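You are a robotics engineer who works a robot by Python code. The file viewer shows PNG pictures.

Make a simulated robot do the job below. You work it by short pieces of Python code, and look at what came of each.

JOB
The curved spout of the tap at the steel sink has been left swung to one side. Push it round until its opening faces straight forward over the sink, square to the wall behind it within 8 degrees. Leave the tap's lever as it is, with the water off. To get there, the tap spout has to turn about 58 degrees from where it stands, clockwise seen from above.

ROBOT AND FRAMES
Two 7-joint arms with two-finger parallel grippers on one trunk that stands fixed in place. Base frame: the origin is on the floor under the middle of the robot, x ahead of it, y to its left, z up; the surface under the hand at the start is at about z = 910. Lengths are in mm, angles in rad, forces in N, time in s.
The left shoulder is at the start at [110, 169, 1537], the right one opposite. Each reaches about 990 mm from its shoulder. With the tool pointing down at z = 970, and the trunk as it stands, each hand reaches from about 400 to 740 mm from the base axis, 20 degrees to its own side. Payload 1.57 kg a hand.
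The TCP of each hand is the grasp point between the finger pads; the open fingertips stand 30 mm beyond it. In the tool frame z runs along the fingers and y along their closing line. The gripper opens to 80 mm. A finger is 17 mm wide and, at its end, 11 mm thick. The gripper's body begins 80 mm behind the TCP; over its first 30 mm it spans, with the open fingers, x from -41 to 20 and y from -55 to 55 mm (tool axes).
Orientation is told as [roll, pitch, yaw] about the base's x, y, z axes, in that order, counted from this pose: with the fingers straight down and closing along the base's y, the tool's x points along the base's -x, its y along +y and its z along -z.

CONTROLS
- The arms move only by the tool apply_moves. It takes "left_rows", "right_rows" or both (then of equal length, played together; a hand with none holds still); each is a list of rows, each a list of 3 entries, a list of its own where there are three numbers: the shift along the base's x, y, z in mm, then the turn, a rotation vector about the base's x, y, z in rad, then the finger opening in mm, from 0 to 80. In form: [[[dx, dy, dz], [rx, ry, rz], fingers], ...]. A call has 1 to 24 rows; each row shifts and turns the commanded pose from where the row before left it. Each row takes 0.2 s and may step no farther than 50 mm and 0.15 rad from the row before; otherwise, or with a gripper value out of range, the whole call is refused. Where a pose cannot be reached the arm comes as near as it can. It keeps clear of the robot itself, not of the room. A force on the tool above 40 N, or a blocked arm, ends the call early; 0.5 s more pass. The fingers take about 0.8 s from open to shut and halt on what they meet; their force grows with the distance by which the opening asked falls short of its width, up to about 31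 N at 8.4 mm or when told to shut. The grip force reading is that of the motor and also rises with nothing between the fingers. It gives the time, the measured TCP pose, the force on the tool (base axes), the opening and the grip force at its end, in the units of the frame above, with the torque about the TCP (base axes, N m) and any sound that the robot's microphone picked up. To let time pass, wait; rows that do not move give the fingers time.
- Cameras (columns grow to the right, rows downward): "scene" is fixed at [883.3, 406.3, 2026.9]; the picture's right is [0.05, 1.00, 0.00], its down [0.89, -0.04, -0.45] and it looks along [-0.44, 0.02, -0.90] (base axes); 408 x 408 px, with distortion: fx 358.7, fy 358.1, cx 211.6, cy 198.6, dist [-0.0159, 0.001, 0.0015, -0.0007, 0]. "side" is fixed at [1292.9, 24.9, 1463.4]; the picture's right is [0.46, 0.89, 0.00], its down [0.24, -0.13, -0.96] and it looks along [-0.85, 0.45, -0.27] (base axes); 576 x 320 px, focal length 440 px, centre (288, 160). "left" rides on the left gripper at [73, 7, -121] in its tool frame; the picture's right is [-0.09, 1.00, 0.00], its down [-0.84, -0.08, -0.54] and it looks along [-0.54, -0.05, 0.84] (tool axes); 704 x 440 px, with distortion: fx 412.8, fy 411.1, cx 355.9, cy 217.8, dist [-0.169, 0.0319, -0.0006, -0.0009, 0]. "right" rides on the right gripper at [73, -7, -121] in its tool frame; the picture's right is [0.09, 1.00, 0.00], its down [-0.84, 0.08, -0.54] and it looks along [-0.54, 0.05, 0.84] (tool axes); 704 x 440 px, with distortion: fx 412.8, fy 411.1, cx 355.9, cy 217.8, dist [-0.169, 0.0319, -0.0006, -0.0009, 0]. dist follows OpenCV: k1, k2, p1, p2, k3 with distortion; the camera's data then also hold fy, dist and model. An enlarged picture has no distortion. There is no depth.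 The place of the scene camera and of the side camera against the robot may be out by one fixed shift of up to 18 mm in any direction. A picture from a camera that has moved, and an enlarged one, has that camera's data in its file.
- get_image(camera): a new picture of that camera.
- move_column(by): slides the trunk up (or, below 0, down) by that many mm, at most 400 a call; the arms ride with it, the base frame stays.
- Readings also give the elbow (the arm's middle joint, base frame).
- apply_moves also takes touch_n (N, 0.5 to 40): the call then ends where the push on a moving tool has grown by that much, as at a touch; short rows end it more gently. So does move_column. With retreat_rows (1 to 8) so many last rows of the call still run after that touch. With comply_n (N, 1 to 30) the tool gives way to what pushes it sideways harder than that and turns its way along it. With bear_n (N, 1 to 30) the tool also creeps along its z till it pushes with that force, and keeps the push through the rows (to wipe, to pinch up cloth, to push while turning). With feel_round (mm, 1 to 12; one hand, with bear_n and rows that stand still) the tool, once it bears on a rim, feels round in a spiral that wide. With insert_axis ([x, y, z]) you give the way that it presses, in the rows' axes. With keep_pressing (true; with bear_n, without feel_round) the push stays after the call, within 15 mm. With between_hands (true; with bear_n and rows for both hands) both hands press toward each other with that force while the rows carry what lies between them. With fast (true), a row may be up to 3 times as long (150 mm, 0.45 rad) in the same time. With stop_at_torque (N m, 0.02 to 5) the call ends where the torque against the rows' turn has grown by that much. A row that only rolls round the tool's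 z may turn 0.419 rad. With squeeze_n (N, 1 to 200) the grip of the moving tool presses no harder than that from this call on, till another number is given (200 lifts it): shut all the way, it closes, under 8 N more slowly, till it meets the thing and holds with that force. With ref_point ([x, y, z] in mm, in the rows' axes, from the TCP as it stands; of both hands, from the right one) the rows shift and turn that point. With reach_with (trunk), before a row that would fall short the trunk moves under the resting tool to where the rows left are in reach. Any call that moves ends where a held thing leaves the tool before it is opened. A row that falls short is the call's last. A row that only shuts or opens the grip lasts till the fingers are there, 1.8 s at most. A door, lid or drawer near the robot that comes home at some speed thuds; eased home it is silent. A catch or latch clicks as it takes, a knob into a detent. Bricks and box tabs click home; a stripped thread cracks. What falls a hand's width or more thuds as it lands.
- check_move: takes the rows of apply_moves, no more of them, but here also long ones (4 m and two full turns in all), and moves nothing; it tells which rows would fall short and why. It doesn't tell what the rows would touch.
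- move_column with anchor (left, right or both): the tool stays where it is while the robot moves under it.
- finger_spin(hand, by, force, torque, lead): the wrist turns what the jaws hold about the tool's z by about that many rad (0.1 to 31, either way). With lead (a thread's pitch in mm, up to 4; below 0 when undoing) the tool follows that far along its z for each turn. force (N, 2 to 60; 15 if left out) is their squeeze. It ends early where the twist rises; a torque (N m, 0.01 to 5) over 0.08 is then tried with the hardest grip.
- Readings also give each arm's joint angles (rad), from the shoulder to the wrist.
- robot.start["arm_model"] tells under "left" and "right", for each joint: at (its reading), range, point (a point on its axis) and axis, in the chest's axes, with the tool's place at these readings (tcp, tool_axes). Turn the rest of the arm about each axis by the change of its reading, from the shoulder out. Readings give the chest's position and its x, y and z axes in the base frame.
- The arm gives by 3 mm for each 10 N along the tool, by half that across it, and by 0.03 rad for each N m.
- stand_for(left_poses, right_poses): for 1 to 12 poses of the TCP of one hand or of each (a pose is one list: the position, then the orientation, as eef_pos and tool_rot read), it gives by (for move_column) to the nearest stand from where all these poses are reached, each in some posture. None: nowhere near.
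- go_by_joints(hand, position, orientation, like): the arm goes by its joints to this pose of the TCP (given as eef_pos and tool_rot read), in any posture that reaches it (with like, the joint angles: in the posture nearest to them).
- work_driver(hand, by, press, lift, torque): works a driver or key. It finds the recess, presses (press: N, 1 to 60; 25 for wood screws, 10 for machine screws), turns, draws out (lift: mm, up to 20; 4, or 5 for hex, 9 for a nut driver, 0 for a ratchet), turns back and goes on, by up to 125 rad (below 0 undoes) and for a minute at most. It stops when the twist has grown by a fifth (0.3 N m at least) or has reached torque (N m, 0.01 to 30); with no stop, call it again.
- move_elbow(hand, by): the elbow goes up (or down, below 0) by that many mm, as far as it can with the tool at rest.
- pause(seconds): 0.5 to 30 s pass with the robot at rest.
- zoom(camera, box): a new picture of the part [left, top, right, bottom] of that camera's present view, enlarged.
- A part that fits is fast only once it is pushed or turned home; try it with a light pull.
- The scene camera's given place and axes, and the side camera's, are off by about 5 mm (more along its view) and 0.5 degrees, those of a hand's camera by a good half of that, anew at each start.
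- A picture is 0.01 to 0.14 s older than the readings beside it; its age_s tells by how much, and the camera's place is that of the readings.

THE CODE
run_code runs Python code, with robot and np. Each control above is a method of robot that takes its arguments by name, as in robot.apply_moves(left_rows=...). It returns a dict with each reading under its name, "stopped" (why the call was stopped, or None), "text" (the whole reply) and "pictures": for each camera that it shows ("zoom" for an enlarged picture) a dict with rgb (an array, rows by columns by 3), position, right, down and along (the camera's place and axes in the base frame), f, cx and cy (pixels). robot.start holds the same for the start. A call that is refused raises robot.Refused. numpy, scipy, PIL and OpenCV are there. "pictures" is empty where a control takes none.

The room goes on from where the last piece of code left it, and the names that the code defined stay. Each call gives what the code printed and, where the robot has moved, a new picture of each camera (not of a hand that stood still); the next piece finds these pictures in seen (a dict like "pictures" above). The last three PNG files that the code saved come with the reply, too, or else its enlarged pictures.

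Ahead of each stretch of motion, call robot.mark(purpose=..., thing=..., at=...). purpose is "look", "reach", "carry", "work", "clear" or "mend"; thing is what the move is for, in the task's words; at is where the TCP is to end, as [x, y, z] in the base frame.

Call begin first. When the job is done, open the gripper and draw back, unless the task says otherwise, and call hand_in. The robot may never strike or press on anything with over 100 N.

Request:
begin()

```text
The code runs in /workdir/runs/start0.
time_s: 0.0
left_eef_pos: [292.5, 714.6, 1282.9]
left_tool_rot: [-0.002, 0.001, 0.0]
left_force: [-0.7, 0.2, 0.4]
left_moment: [-0.04, 0.0, -0.02]
left_width: 80.0
left_grasp_force: 0.1
left_joint angles: [1.84, 0.634, -0.368, 0.068, 0.251, -0.691, -1.005]
left_elbow: [186.8, 550.3, 1500.1]
right_eef_pos: [662.1, 66.6, 1277.6]
right_tool_rot: [0.001, 0.001, 0.0]
right_force: [-0.4, 0.2, 0.3]
right_moment: [-0.01, 0.01, -0.01]
right_width: 80.1
right_grasp_force: 0.1
right_joint angles: [-0.07, 0.653, -0.213, 0.007, 0.169, -0.649, 0.531]
right_elbow: [490.9, -30.6, 1514.9]
trunk travel left (down, up): [-851.0, 39.0]
chest position: [3.7, 2.7, 1451.0]
chest axes: [[1.0, 0.0, -0.0024], [0.0, 1.0, -0.002], [0.0024, 0.002, 1.0]]
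at 0 s; pictures: scene, right, left, side
```

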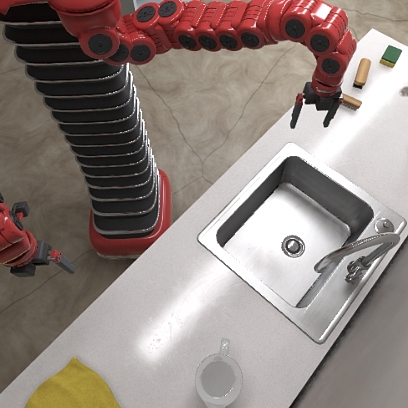

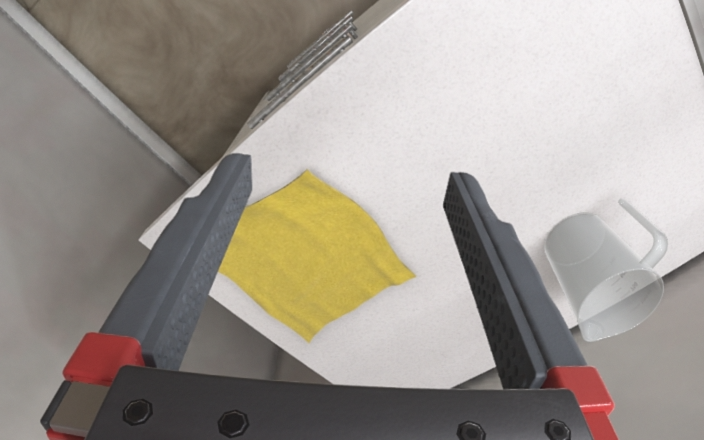

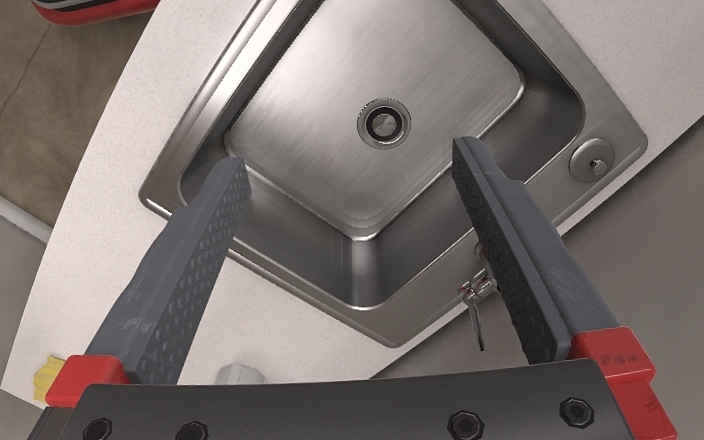

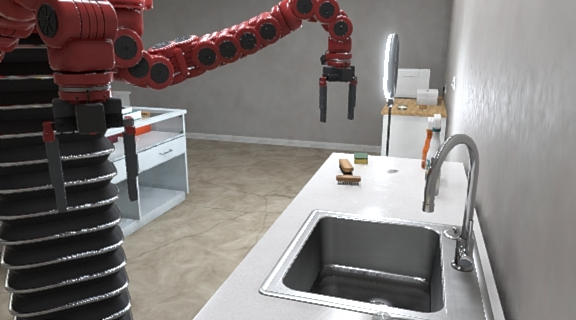

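```python
from PIL import Image
import json
print(robot.start.keys())
for k,p in robot.start['pictures'].items():
    print(k,{a:(b if a!='rgb' else b.shape) for a,b in p.items()})
z1=robot.zoom(camera='scene',box=[300,195,408,303])
z2=robot.zoom(camera='side',box=[390,120,520,290])
for z in (z1,z2):
    p=z['pictures']['zoom']; print({a:(b if a!='rgb' else b.shape) for a,b in p.items()})
```

```text
dict_keys(['stopped', 'text', 'time_s', 'left_eef_pos', 'left_tool_rot', 'left_force', 'left_moment', 'left_width', 'left_grasp_force', 'left_joint angles', 'left_elbow', 'right_eef_pos', 'right_tool_rot', 'right_force', 'right_moment', 'right_width', 'right_grasp_force', 'right_joint angles', 'right_elbow', 'trunk travel left (down, up)', 'chest position', 'chest axes', 'pictures', 'arm_model'])
scene {'position': array([ 883.3,  406.3, 2026.9]), 'right': array([0.0493, 0.9988, 0.    ]), 'down': array([ 0.8944, -0.0442, -0.445 ]), 'along': array([-0.4445,  0.0219, -0.8955]), 'f': 358.7, 'cx': 211.6, 'cy': 198.6, 'fy': 358.1, 'dist': array([-0.0159,  0.001 ,  0.0015, -0.0007,  0.    ]), 'model': 'radial', 'age_s': 0.081, 'rgb': (408, 408, 3)}
right {'position': array([ 589.2,   58.2, 1399.1]), 'right': array([-9.150e-02,  9.958e-01, -3.000e-04]), 'down': array([0.8381, 0.0771, 0.5401]), 'along': array([ 0.5379,  0.0491, -0.8416]), 'f': 412.8, 'cx': 355.9, 'cy': 217.8, 'fy': 411.1, 'dist': array([-0.169 ,  0.0319, -0.0006, -0.0009,  0.    ]), 'model': 'radial', 'age_s': 0.025, 'rgb': (440, 704, 3)}
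left {'position': array([ 219.9,  720.9, 1404.9]), 'right': array([ 0.0918,  0.9958, -0.0011]), 'down': array([ 0.8376, -0.0766,  0.5409]), 'along': array([ 0.5385, -0.0505, -0.841 ]), 'f': 412.8, 'cx': 355.9, 'cy': 217.8, 'fy': 411.1, 'dist': array([-0.169 ,  0.0319, -0.0006, -0.0009,  0.    ]), 'model': 'radial', 'age_s': 0.027, 'rgb': (440, 704, 3)}
side {'position': array([1292.9,   24.9, 1463.4]), 'right': array([0.4648, 0.8854, 0.    ]), 'down': array([ 0.2399, -0.1259, -0.9626]), 'along': array([-0.8523,  0.4475, -0.2709]), 'f': 439.6, 'cx': 288.0, 'cy': 160.0, 'age_s': 0.086, 'rgb': (320, 576, 3)}
{'position': array([ 883.3,  406.3, 2026.9]), 'right': array([0.0493, 0.9988, 0.    ]), 'down': array([ 0.8944, -0.0442, -0.445 ]), 'along': array([-0.4445,  0.0219, -0.8955]), 'f': 1340.9, 'cx': -331.0, 'cy': 14.6, 'age_s': 0.081, 'rgb': (408, 408, 3)}
{'position': array([1292.9,   24.9, 1463.4]), 'right': array([0.4648, 0.8854, 0.    ]), 'down': array([ 0.2399, -0.1259, -0.9626]), 'along': array([-0.8523,  0.4475, -0.2709]), 'f': 827.5, 'cx': 33.9, 'cy': 75.3, 'age_s': 0.086, 'rgb': (320, 576, 3)}
at 0 s; pictures: 002_zoom.png, 003_zoom.png
```

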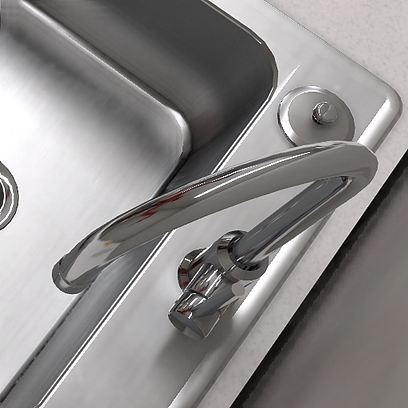

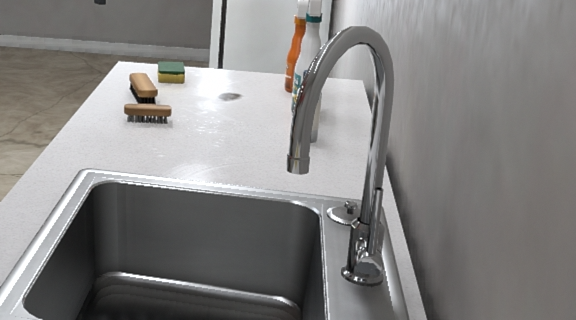

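```python
import cv2
Z={}
def zm(name,cam,box,scale=2):
    p=robot.zoom(camera=cam,box=box)['pictures']['zoom']; Z[name]=p
    im=Image.fromarray(p['rgb']); im=im.resize((im.width*scale,im.height*scale),Image.LANCZOS); im.save(name+'.png'); return p
zm('a','scene',[300,205,408,313],2)
zm('b','side',[390,120,520,290],2)
zm('c','left',[420,220,560,360],2)
```

```text
at 0 s; pictures: a.png, b.png, c.png
```

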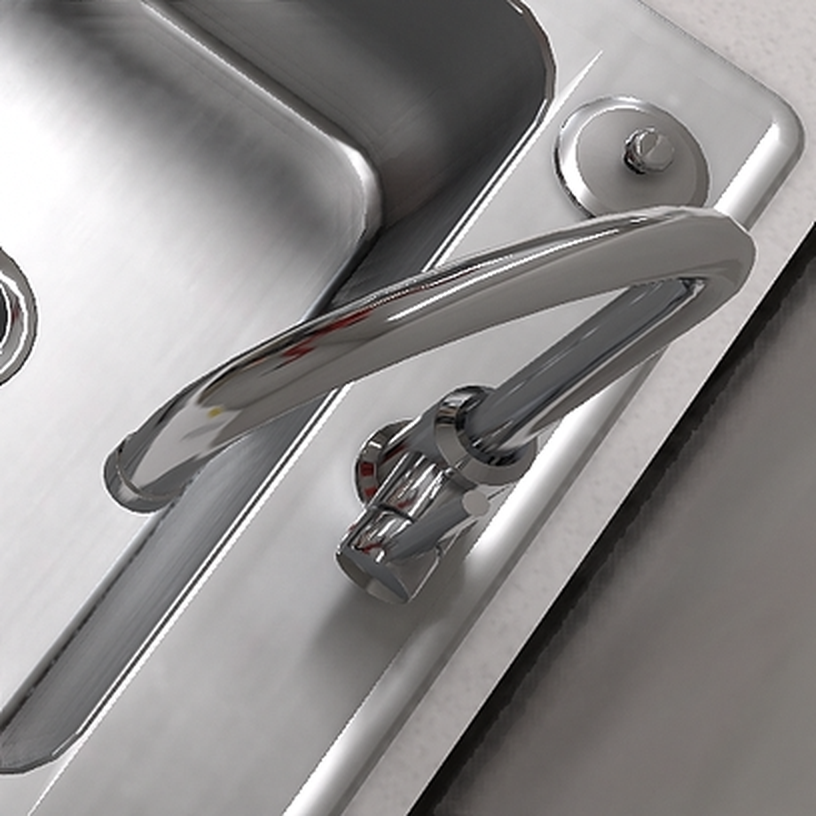

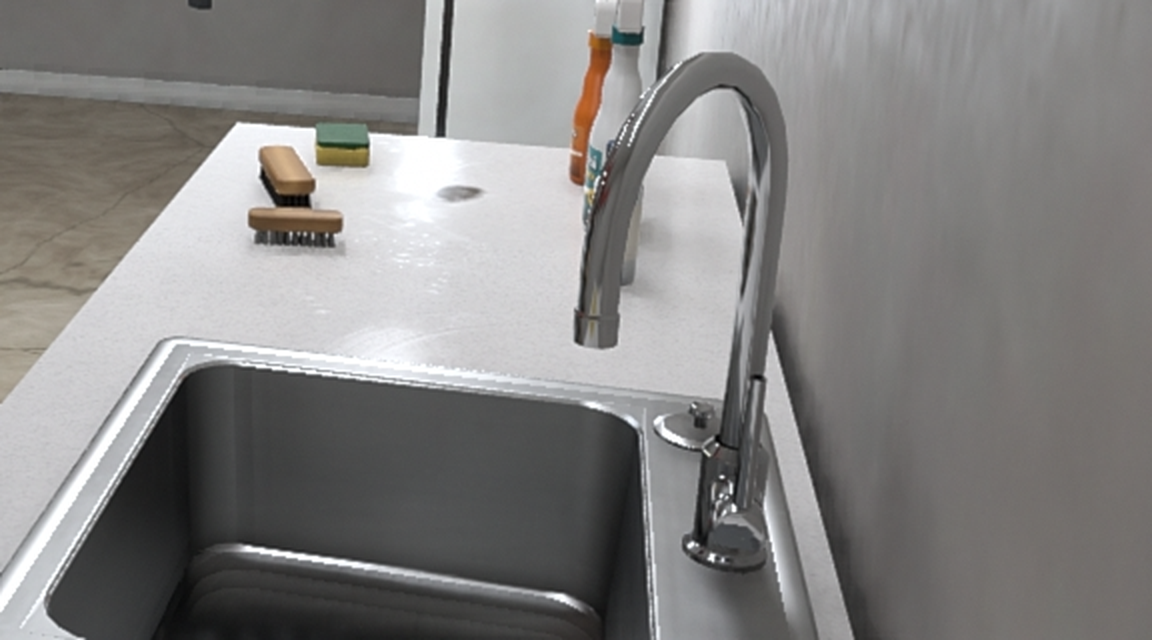

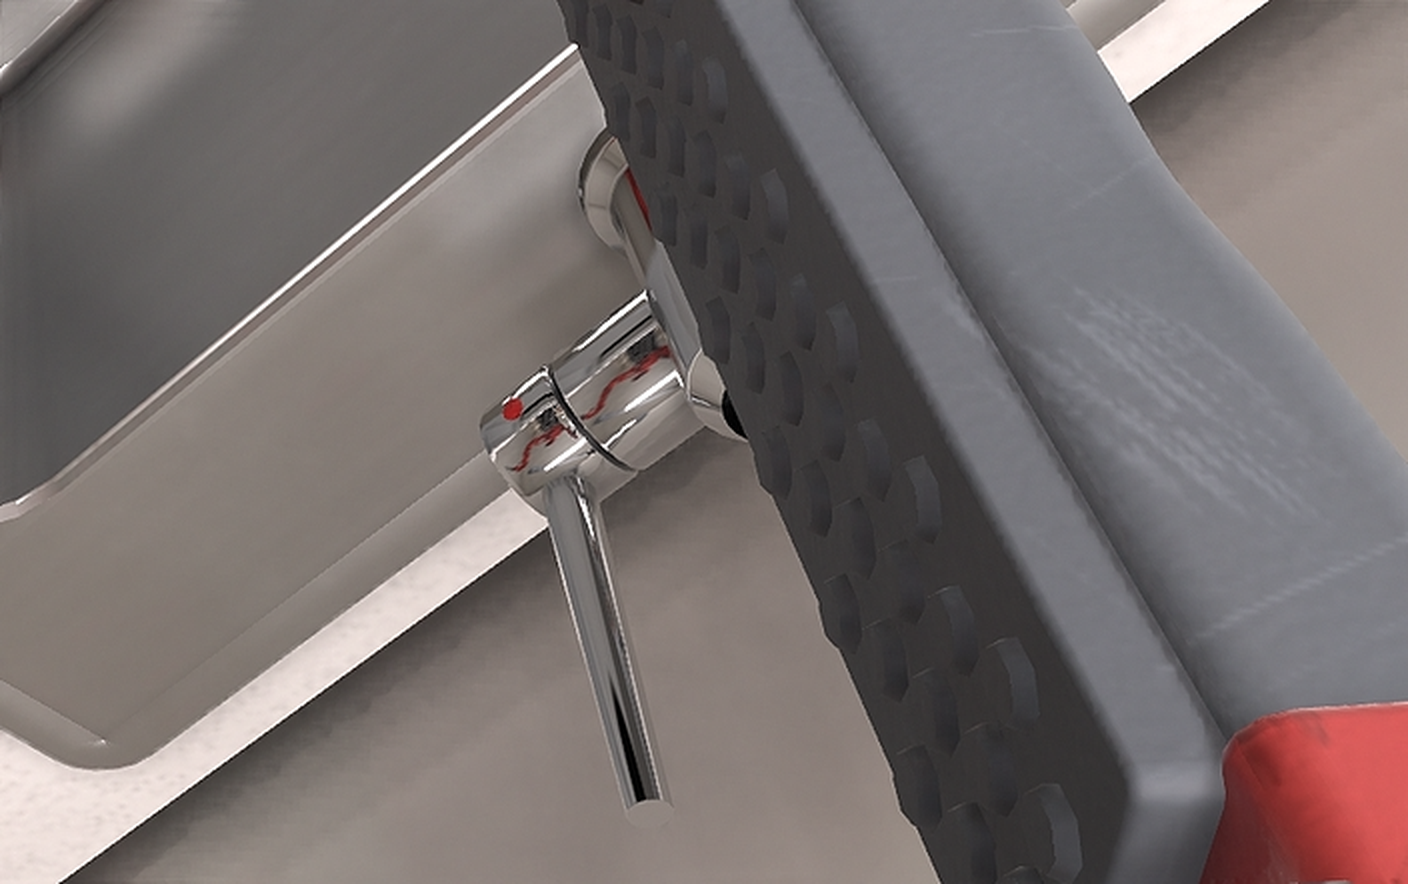

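```python
def ray(p,u,v,s=1):
    u=(u+0.5)/s-0.5; v=(v+0.5)/s-0.5
    if 'dist' in p:
        K=np.array([[p['f'],0,p['cx']],[0,p.get('fy',p['f']),p['cy']],[0,0,1.]])
        x,y=cv2.undistortPoints(np.array([[[u,v]]],float),K,np.array(p['dist']))[0,0]
    else:
        x=(u-p['cx'])/p['f']; y=(v-p['cy'])/p['f']
    d=p['along']+x*p['right']+y*p['down']; return np.array(p['position'],float),d/np.linalg.norm(d)
def tri(*rs):
    A=np.zeros((3,3));b=np.zeros(3)
    for o,d in rs:
        M=np.eye(3)-np.outer(d,d);A+=M;b+=M@o
    X=np.linalg.solve(A,b)
    return X.round(1),[round(float(np.linalg.norm(np.cross(X-o,d))),1) for o,d in rs]
def onz(r,z):
    o,d=r; return (o+d*(z-o[2])/d[2]).round(1)
def proj(p,X,s=1):
    X=np.atleast_2d(X)-p['position']; x=X@p['right']/(X@p['along']); y=X@p['down']/(X@p['along'])
    if 'dist' in p:
        k1,k2,p1,p2,k3=p['dist'];r2=x*x+y*y;f=1+k1*r2+k2*r2*r2
        x,y=x*f+2*p1*x*y+p2*(r2+2*x*x),y*f+p1*(r2+2*y*y)+2*p2*x*y
    return (np.stack([p['cx']+p['f']*x,p['cy']+p.get('fy',p['f'])*y],1)+0.5)*s-0.5
a,b,c=Z['a'],Z['b'],Z['c']
print('lever tip',tri(ray(a,476,503,2),ray(b,758,378,2),ray(c,649,812,2)))
print('lever tip ab',tri(ray(a,476,503,2),ray(b,758,378,2)))
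print('lever tip ac',tri(ray(a,476,503,2),ray(c,649,812,2)))
print('lever tip bc',tri(ray(b,758,378,2),ray(c,649,812,2)))
print('opening',tri(ray(a,143,476,2),ray(b,595,342,2)))
print('base',tri(ray(a,408,472,2),ray(b,724,548,2)))
print('collar',tri(ray(a,487,434,2),ray(b,738,444,2)))
print('plug knob',tri(ray(a,653,150,2),ray(b,701,406,2)))
S=robot.start['pictures']
zm('d','scene',[180,120,408,408],3)
zm('e','left',[352,0,704,400],2)
zm('f','scene',[0,0,408,408],3)
```

```text
lever tip (array([ 654. ,  839. , 1060.6]), [8.1, 7.5, 10.4])
lever tip ab (array([ 648.1,  841.6, 1049.9]), [4.3, 4.3])
lever tip ac (array([ 649.8,  836.7, 1071.2]), [6.8, 6.8])
lever tip bc (array([ 659.8,  841.7, 1059.2]), [7.5, 7.5])
opening (array([ 644.1,  704.7, 1098.6]), [3.7, 3.7])
base (array([598.7, 885.7, 897.2]), [7.8, 7.8])
collar (array([603.1, 886. , 976.1]), [5.1, 5.1])
plug knob (array([ 462.5, 1016.2,  919.4]), [4.5, 4.5])
at 0 s; pictures: d.png, e.png, f.png
```

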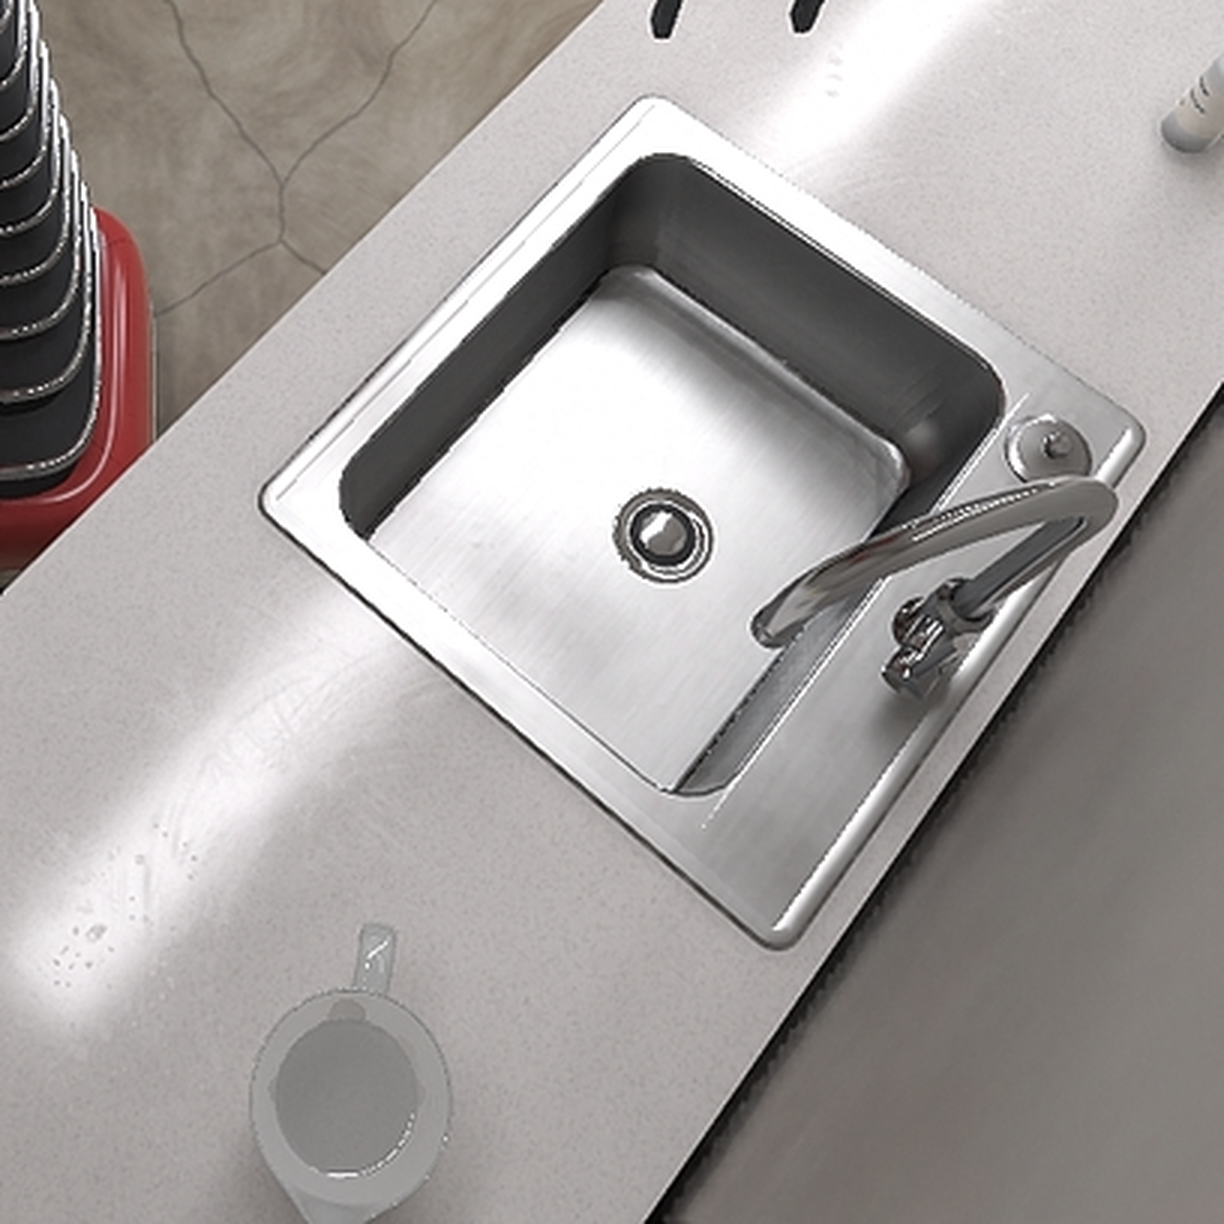

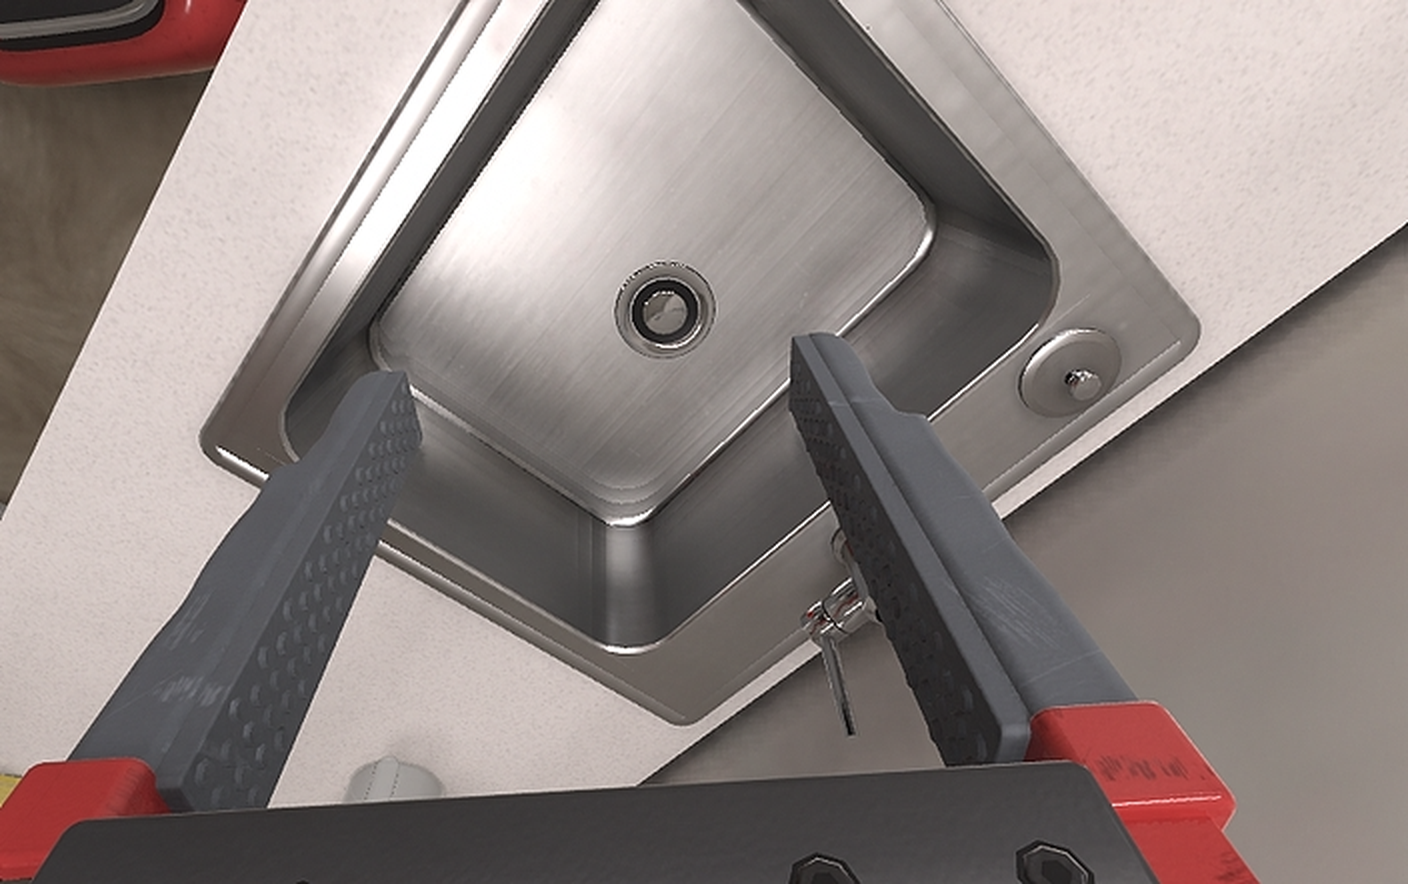

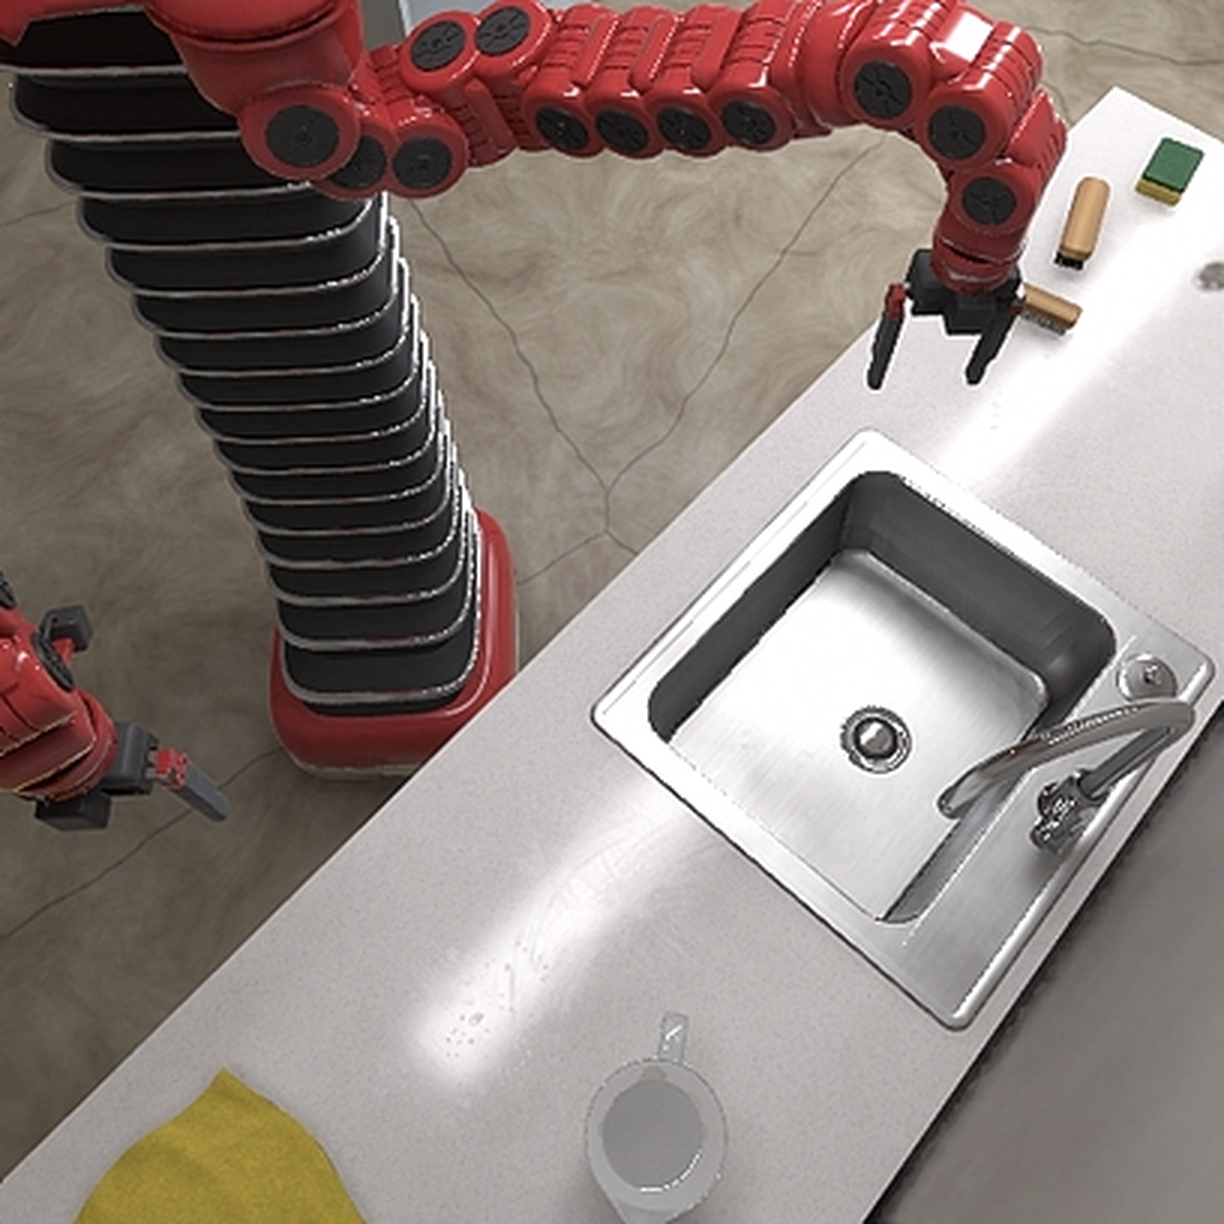

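```python
d,e,f=Z['d'],Z['e'],Z['f']
def ang(P,Q): 
    v=Q-P; return round(np.degrees(np.arctan2(v[1],v[0])),2)
for nm,p,s,u1,u2 in [('scene back',d,3,(645,1222),(1222,385)),('scene front',f,3,(0,1184),(866,329)),('left back',e,2,(637,785),(1406,224)),('left front',e,2,(0,520),(245,0))]:
    P=onz(ray(p,*u1,s),910);Q=onz(ray(p,*u2,s),910);print(nm,P,Q,ang(P,Q))
print('plug',tri(ray(a,653,150,2),ray(b,701,406,2),ray(e,1086,385,2)))
print('drain',tri(ray(d,662,535,3),ray(e,665,311,2)))
zm('g','scene',[280,80,348,148],2)
zm('h','side',[300,60,380,130],2)
zm('i','side',[20,100,180,230],2)
L=np.array(robot.start['left_eef_pos']);R=np.array(robot.start['right_eef_pos'])
for n,T in (('g',L),('h',L),('i',R)):
    print(n,proj(Z[n],[T+[0,-45,-30],T+[0,45,-30],T+[0,-40,-30],T+[0,40,-30]],2).round())
```

```text
scene back [971.5 609.6 910. ] [ 410.2 1163.2  910. ] 135.4
scene front [ 901.7 -179.8  910. ] [-58.9 763.7 910. ] 135.51
left back [918.4 681.1 910. ] [ 385.7 1216.7  910. ] 134.84
left front [526.5 190.9 910. ] [199.8 516.4 910. ] 135.11
plug (array([ 467.1, 1016.5,  927.3]), [8.8, 5.9, 11.2])
drain (array([459.9, 739.3, 739.2]), [6.6, 6.6])
g [[223. 554.]
 [618. 538.]
 [245. 553.]
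 [596. 539.]]
h [[456. 517.]
 [703. 493.]
 [470. 516.]
 [690. 495.]]
i [[341. 503.]
 [681. 451.]
 [361. 500.]
 [663. 454.]]
at 0 s; pictures: g.png, h.png, i.png
```

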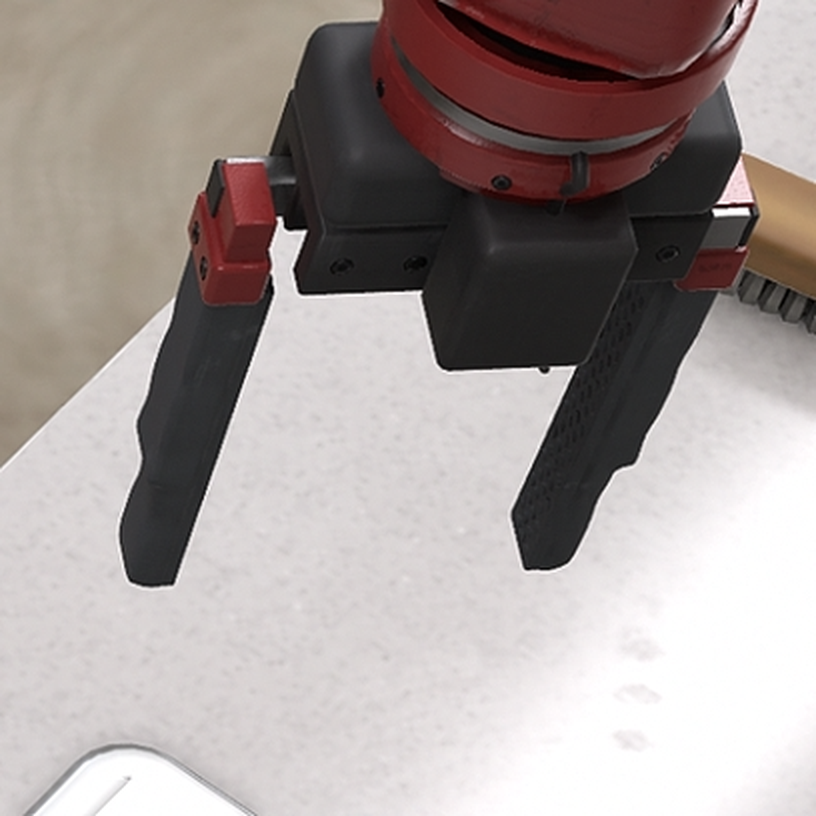

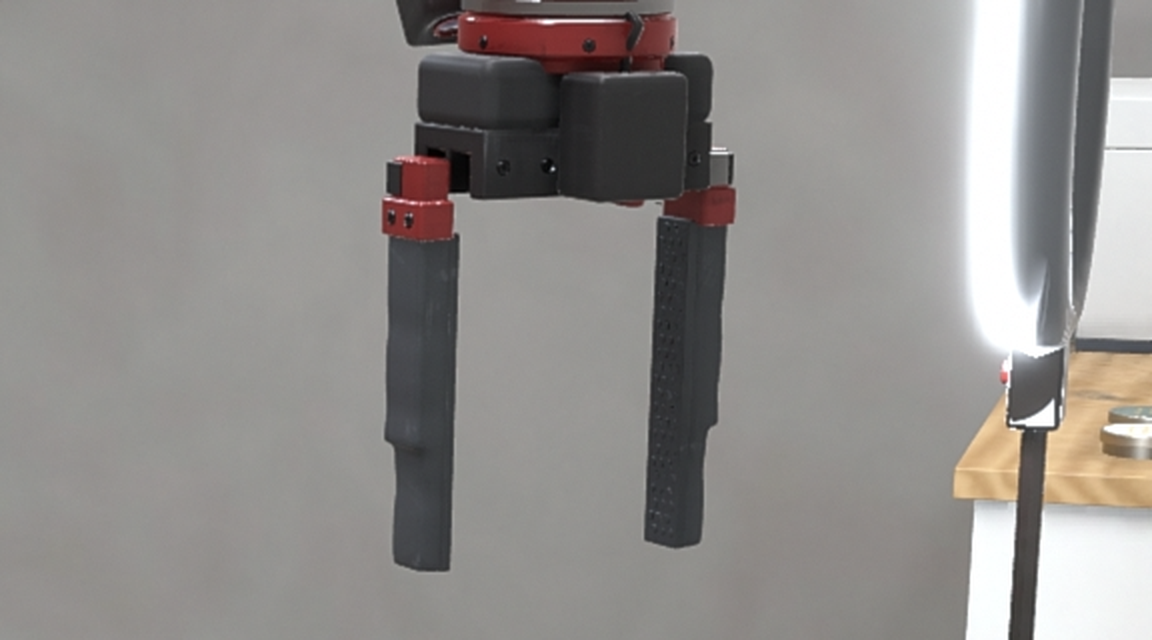

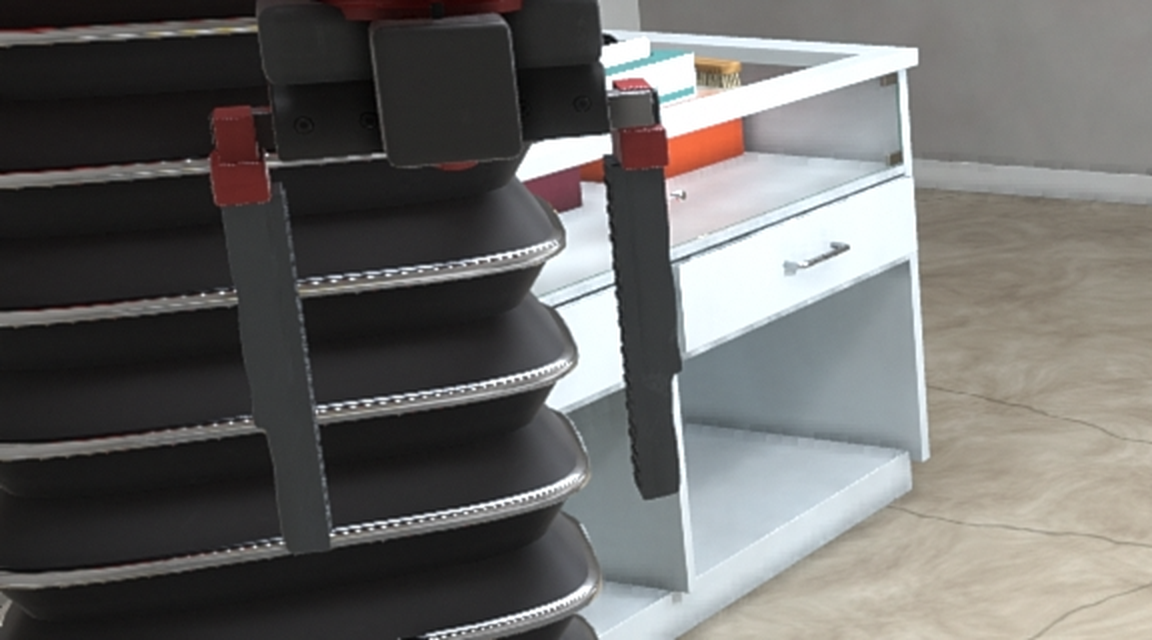

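```python
from scipy.optimize import least_squares
from scipy.spatial.transform import Rotation as Rot
camof=dict(a='scene',d='scene',f='scene',g='scene',b='side',h='side',i='side',c='left',e='left')
known=[('g',174,584,2,L+[7.5,-40,-30]),('g',523,568,2,L+[7.5,40,-30]),('g',511,515,2,L+[-7.5,40,-30]),
('h',449,570,2,L+[7.5,-40,-30]),('h',645,541,2,L+[-7.5,40,-30]),('h',673,547,2,L+[7.5,40,-30]),
('i',329,549,2,R+[7.5,-40,-30]),('i',645,499,2,R+[7.5,40,-30]),
('e',406,372,2,L+[-7.5,-40,-30]),('e',792,336,2,L+[-7.5,40,-30]),('e',423,437,2,L+[7.5,-40,-30]),('e',789,403,2,L+[7.5,40,-30])]
unk={'lever':[('a',476,503,2),('b',758,378,2),('c',649,812,2)],
'plug':[('a',653,150,2),('b',701,406,2),('e',1086,385,2)],
'drain':[('d',662,535,3),('e',665,311,2)],
'open':[('a',143,476,2),('b',595,342,2)],
'collar':[('a',487,434,2),('b',738,444,2)]}
names=list(unk)
def corr(p,cam,x):
    k={'scene':0,'side':1,'left':2}[cam]; t=x[3+6*k:6+6*k]+(x[:3] if k<2 else 0); Rm=Rot.from_rotvec(x[6+6*k:9+6*k])
    q=dict(p); q['position']=p['position']+t
    for n in('right','down','along'): q[n]=Rm.apply(p[n])
    return q
def res(x):
    r=list(x[:3]/12)
    for k in range(3):
        r+=list(x[3+6*k:6+6*k]/(4 if k<2 else 2)); r+=list(x[6+6*k:9+6*k]/(0.006 if k<2 else 0.004))
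    def ob(n,u,v,s,X):
        o,dd=ray(corr(Z[n],camof[n],x),u,v,s); return list(np.cross(X-o,dd)/1.0)
    for n,u,v,s,X in known: r+=ob(n,u,v,s,X)
    for j,nm in enumerate(names):
        for n,u,v,s in unk[nm]: r+=ob(n,u,v,s,x[21+3*j:24+3*j])
    return np.array(r)
x0=np.r_[np.zeros(21),np.concatenate([tri(*[ray(Z[n],u,v,s) for n,u,v,s in unk[k]])[0] for k in names])]
sol=least_squares(res,x0,x_scale='jac'); xc=sol.x
np.set_printoptions(suppress=True,precision=3,linewidth=150)
print(xc[:21]); print(res(xc).round(1))
for j,n in enumerate(names): print(n,xc[21+3*j:24+3*j].round(1))
C={n:corr(Z[n],camof[n],xc) for n in camof}
for nm,p,s,u1,u2 in [('scene back',C['d'],3,(645,1222),(1222,385)),('scene front',C['f'],3,(0,1184),(866,329)),('left back',C['e'],2,(637,785),(1406,224)),('left front',C['e'],2,(0,520),(245,0)),('side back',C['b'],2,(850,638),(724,162)),('side front',C['b'],2,(0,405),(237,124))]:
    P=onz(ray(p,*u1,s),910);Q=onz(ray(p,*u2,s),910);print(nm,P,Q,ang(P,Q))
print('base',tri(ray(C['a'],408,472,2),ray(C['b'],724,548,2)))
```

```text
[ 5.038  6.212  9.556  2.85   0.48   2.365  0.005 -0.001 -0.004 -2.29   0.21  -1.304  0.003  0.004 -0.002  2.622  2.488 -4.159  0.003 -0.001  0.001]
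[ 0.4  0.5  0.8  0.7  0.1  0.6  0.8 -0.2 -0.6 -0.6  0.1 -0.3  0.6  0.7 -0.3  1.3  1.2 -2.1  0.9 -0.1  0.3 -0.5 -0.4  0.2  0.1  0.  -0.1  0.2  0.2
 -0.1 -0.2 -0.   1.  -0.2 -0.3 -0.2  0.1  0.1 -0.  -0.4  0.2  1.   0.5  0.2 -1.3 -1.1  0.1 -0.5  0.9  0.7  0.5 -1.  -0.8 -0.3  0.8  0.1  0.4  0.6
  0.6  0.1 -0.4 -0.4 -0.2 -0.2 -0.3 -0.4 -0.3 -0.6 -0.2  0.3  0.3  0.2  0.1  0.3  0.2  0.1 -0.  -0.  -0.1  0.  -0.   0.1 -0.1 -0.1 -0.   0.   0.1
 -0.4  0.5  0.3  0.2 -0.2 -0.7]
lever [ 656.9  848.8 1066.9]
plug [ 470.8 1025.6  936.2]
drain [464.1 750.6 738.4]
open [ 651.8  713.4 1113.5]
collar [611.3 894.4 992.6]
scene back [982.3 623.6 910. ] [ 415.7 1187.2  910. ] 135.15
scene front [ 908.5 -172.8  910. ] [-59.2 783.4 910. ] 135.34
left back [915.9 686.4 910. ] [ 387.3 1218.6  910. ] 134.81
left front [526.4 201.6 910. ] [203.1 522.6 910. ] 135.2
side back [719.4 882.1 910. ] [ -82.1 1684.1  910. ] 134.98
side front [160.7 566.9 910. ] [-523.2 1249.8  910. ] 135.04
base (array([606.8, 894.4, 914. ]), [3.2, 3.2])
at 0 s; pictures: none, as the robot has not moved
```

```python
PIV=np.array([611.,894.4]); RAD=185.5
def spout(th,zc=1153,zo=1113.5):
    u=np.array([np.cos(np.radians(th)),np.sin(np.radians(th))]); r=RAD/2
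    pts=[(0,z) for z in np.linspace(915,zc,12)]+[(r-r*np.cos(t),zc+r*np.sin(t)) for t in np.linspace(0,np.pi,19)]+[(RAD,z) for z in np.linspace(zc,zo,4)]
    return np.array([[*(PIV+u*q),z] for q,z in pts])
def overlay(p,name,sets,s=2):
    im=cv2.resize(p['rgb'],None,fx=s,fy=s,interpolation=cv2.INTER_CUBIC).copy()
    for P,col in sets:
        for uv in proj(p,P,s): cv2.circle(im,(int(round(uv[0])),int(round(uv[1]))),3,col,-1)
    Image.fromarray(im).save(name)
overlay(C['a'],'oa.png',[(spout(-77.3),(0,255,0))]);overlay(C['b'],'ob.png',[(spout(-77.3),(0,255,0))])
print(robot.start['arm_model']['left'])
def ori(yaw,tilt): return Rot.from_euler('xyz',[0,-np.radians(tilt),np.radians(yaw)])
def leg(th): return PIV+RAD*np.array([np.cos(np.radians(th)),np.sin(np.radians(th))])
def pose(th,yaw,tilt,off,back=0,z=1150):
    O=ori(yaw,tilt); return np.r_[leg(th),z]+O.apply([0,off,back]),O
def rows_from(p0,O0,poses,w=80):
    rows=[]
    for p,O in poses:
        rows.append([list(map(float,p-p0)),list(map(float,(O*O0.inv()).as_rotvec())),w]);p0,O0=p,O
    return rows
O0=Rot.from_euler('xyz',robot.start['left_tool_rot'])
for tilt in (30,40,50):
  for y0 in (75,90):
    ps=[pose(-77.3,y0,tilt,12,80),pose(-77.3,y0,tilt,12)]+[pose(-77.3-57.7*t,y0+(45-y0)*t,tilt,28) for t in np.linspace(0,1,5)]
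    print(tilt,y0,robot.check_move(left_rows=rows_from(L,O0,ps))['text'])
```

```text
{'at': [1.83905, 0.63286, -0.36844, 0.06772, 0.25063, -0.69115, -1.00566], 'range': [[-2.46091, 2.46091], [-0.41888, 0.64577], [-0.62832, 0.62832], [-0.29671, 0.64577], [-2.86234, 2.86234], [-0.68068, 0.68068], [-3.00197, 3.00197]], 'point': [[106.2, 166.4, 86.2], [83.0, 252.5, -62.5], [75.0, 359.5, -26.4], [182.4, 547.3, 50.7], [209.3, 589.8, 78.7], [284.9, 709.0, 50.4], [285.1, 709.2, -9.6]], 'axis': [[-0.0024, -0.002, 1.0], [2.8926, 0.7953, 0.0086], [0.1661, -0.6245, 1.8927], [3.5328, -1.6672, -0.86], [-0.467, -0.7389, -0.4857], [2.5344, -1.6052, 0.0055], [-0.0039, -0.0027, 1.0]], 'slides': [False, False, False, False, False, False, False], 'tcp': [285.7, 709.6, -164.6], 'tool_axes': [[-1.0, -0.0006, -0.0039], [-0.0006, 1.0, 0.0027], [0.0039, 0.0027, -1.0]]}
30 75 left hand would fall short: row 2, 3 (row 2: the arm can't take that pose from this posture; short by 80.0 mm and 0.0 rad; another posture of the arm reaches the last pose; with reach_with the robot looks for a place from which the rows are in reach)
30 90 left hand would fall short: row 1, 2, 3, 4 (row 1: the arm can't take that pose from this posture; short by 40.0 mm and 0.192 rad; another posture of the arm reaches the last pose; with reach_with the robot looks for a place from which the rows are in reach)
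40 75 left hand would fall short: row 2 (row 2: the arm can't take that pose from this posture; short by 11.0 mm and 0.0 rad; another posture of the arm reaches the last pose; with reach_with the robot looks for a place from which the rows are in reach)
40 90 left hand would fall short: row 2, 3 (row 2: the arm can't take that pose from this posture; short by 77.0 mm and 0.017 rad; another posture of the arm reaches the last pose; with reach_with the robot looks for a place from which the rows are in reach)
50 75 every row is in reach
50 90 left hand would fall short: row 2, 3 (row 2: the arm can't take that pose from this posture; short by 44.0 mm and 0.0 rad; another posture of the arm reaches the last pose; with reach_with the robot looks for a place from which the rows are in reach)
at 0 s; pictures: scene, side, oa.png, ob.png
```

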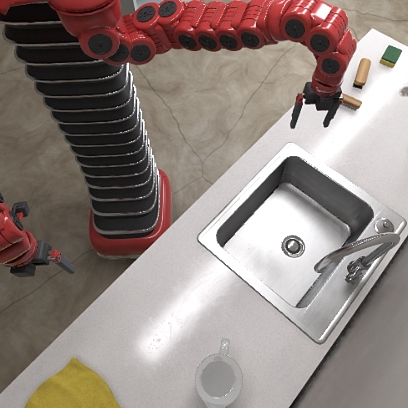

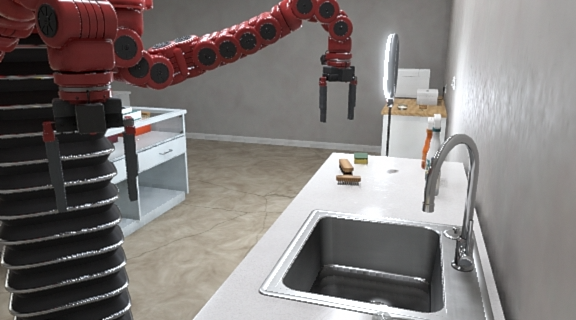

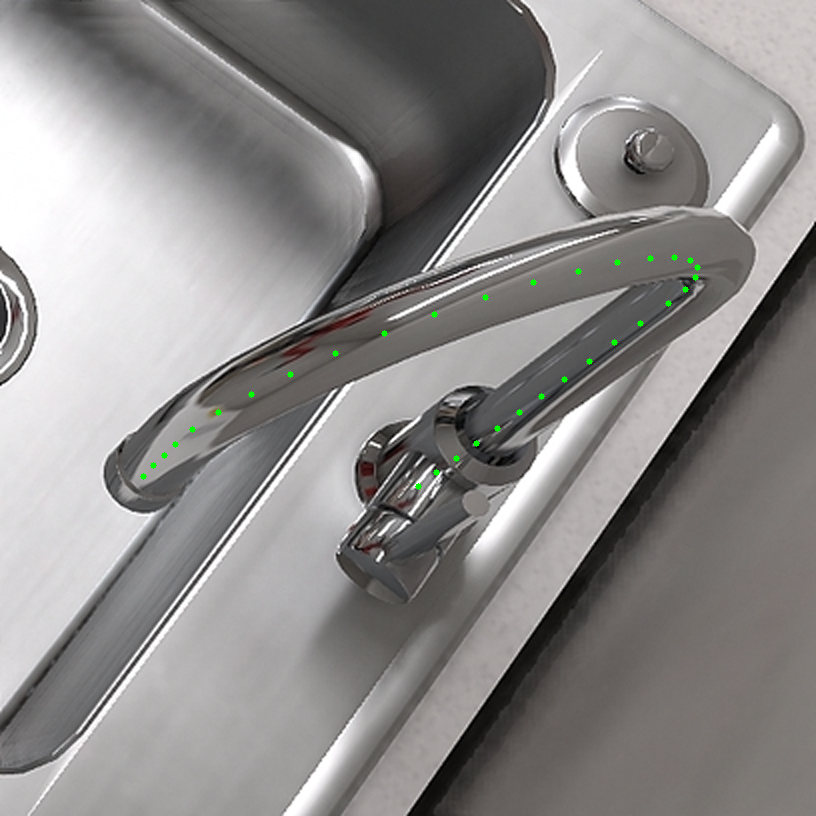

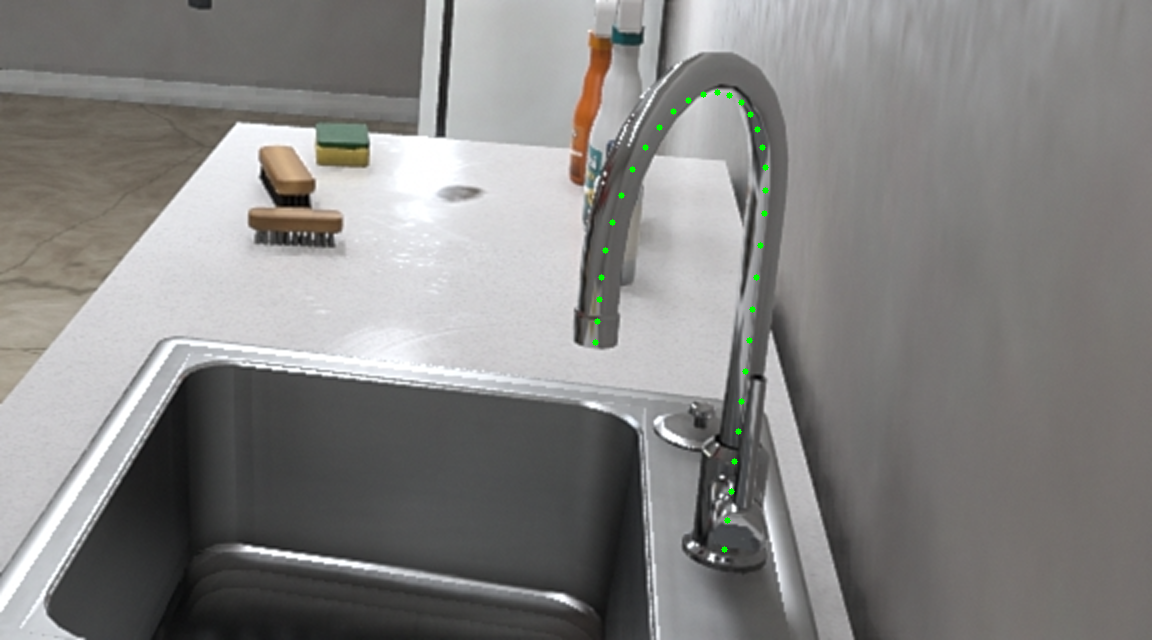

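```python
from scipy.spatial.transform import Slerp
TH0=-77.3; TILT=58; Y0=74; ZP=1150
def ease(n,ramp=2):
    v=np.ones(n)
    for k in range(ramp): v[k]=v[-1-k]=(k+1)/(ramp+1)
    return np.cumsum(v)/v.sum()
Pp,Op=pose(TH0,Y0,TILT,14,75)
dirf=Op.apply([0,0,-1])
B=[L,L+[110,-65,-15],Pp-dirf*35+[-55,0,0],Pp]
tt=np.linspace(0,1,400)[:,None]; cur=(1-tt)**3*B[0]+3*tt*(1-tt)**2*B[1]+3*tt**2*(1-tt)*B[2]+tt**3*B[3]
sl=np.r_[0,np.cumsum(np.linalg.norm(np.diff(cur,axis=0),axis=1))]
sp=Slerp([0,1],Rot.concatenate([O0,Op]))
app=[(np.array([np.interp(s*sl[-1],sl,cur[:,k]) for k in range(3)]),sp(min(s,1))) for s in ease(13)]
# hand points in the level hand's axes (x ahead, z up)
fing=np.array([[x,y,z] for x in(-8.5,8.5) for y in(-52,-40,40,52) for z in np.linspace(-30,80,12)])
body=np.array([[x,y,z] for x in(-20,10,41) for y in np.linspace(-55,55,7) for z in(80,110,140)])
def clear(p,O,th):
    Sp=spout(th,1168); Sp=np.concatenate([Sp[:-1]+(Sp[1:]-Sp[:-1])*t for t in(0,.25,.5,.75)])
    return [round(np.linalg.norm((p+O.apply(H))[:,None]-Sp[None],axis=2).min()-12) for H in(fing,body)]
for p,O in app: print(p.round(),clear(p,O,TH0))
rows_app=rows_from(L,O0,app)
print(max(np.linalg.norm(r[0]) for r in rows_app),max(np.linalg.norm(r[1]) for r in rows_app))
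ps=[pose(TH0,Y0,TILT,16)]+[pose(TH0-57.7*t,Y0+(45-Y0)*t,TILT,28) for t in np.linspace(0,1,8)]
print([clear(*q,TH0-57.7*t) for q,t in zip(ps[1:],np.linspace(0,1,8))])
print(robot.check_move(left_rows=rows_from(L,O0,app+ps))['text'])
```

```text
[ 302.  709. 1282.] [312, 300]
[ 321.  699. 1278.] [297, 293]
[ 349.  686. 1272.] [276, 280]
[ 379.  675. 1265.] [244, 265]
[ 409.  665. 1257.] [212, 246]
[ 439.  657. 1249.] [179, 226]
[ 469.  651. 1239.] [148, 205]
[ 500.  647. 1230.] [118, 187]
[ 530.  644. 1219.] [90, 169]
[ 561.  644. 1209.] [66, 152]
[ 591.  647. 1199.] [45, 136]
[ 611.  652. 1193.] [35, 126]
[ 621.  656. 1190.] [32, 120]
32.29621560184053 0.14512219390086478
[[1, 46], [1, 46], [1, 46], [1, 47], [1, 47], [1, 47], [1, 47], [1, 47]]
left hand would fall short: row 4, 5, 6, 7, 8, 9, 10, 11, 12, 13, 14 (row 4: joint 3, 6 at its end (1 is at the shoulder); short by 13.0 mm and 0.052 rad; another posture of the arm reaches the last pose; with reach_with the robot looks for a place from which the rows are in reach)
at 0 s; pictures: scene, side
```

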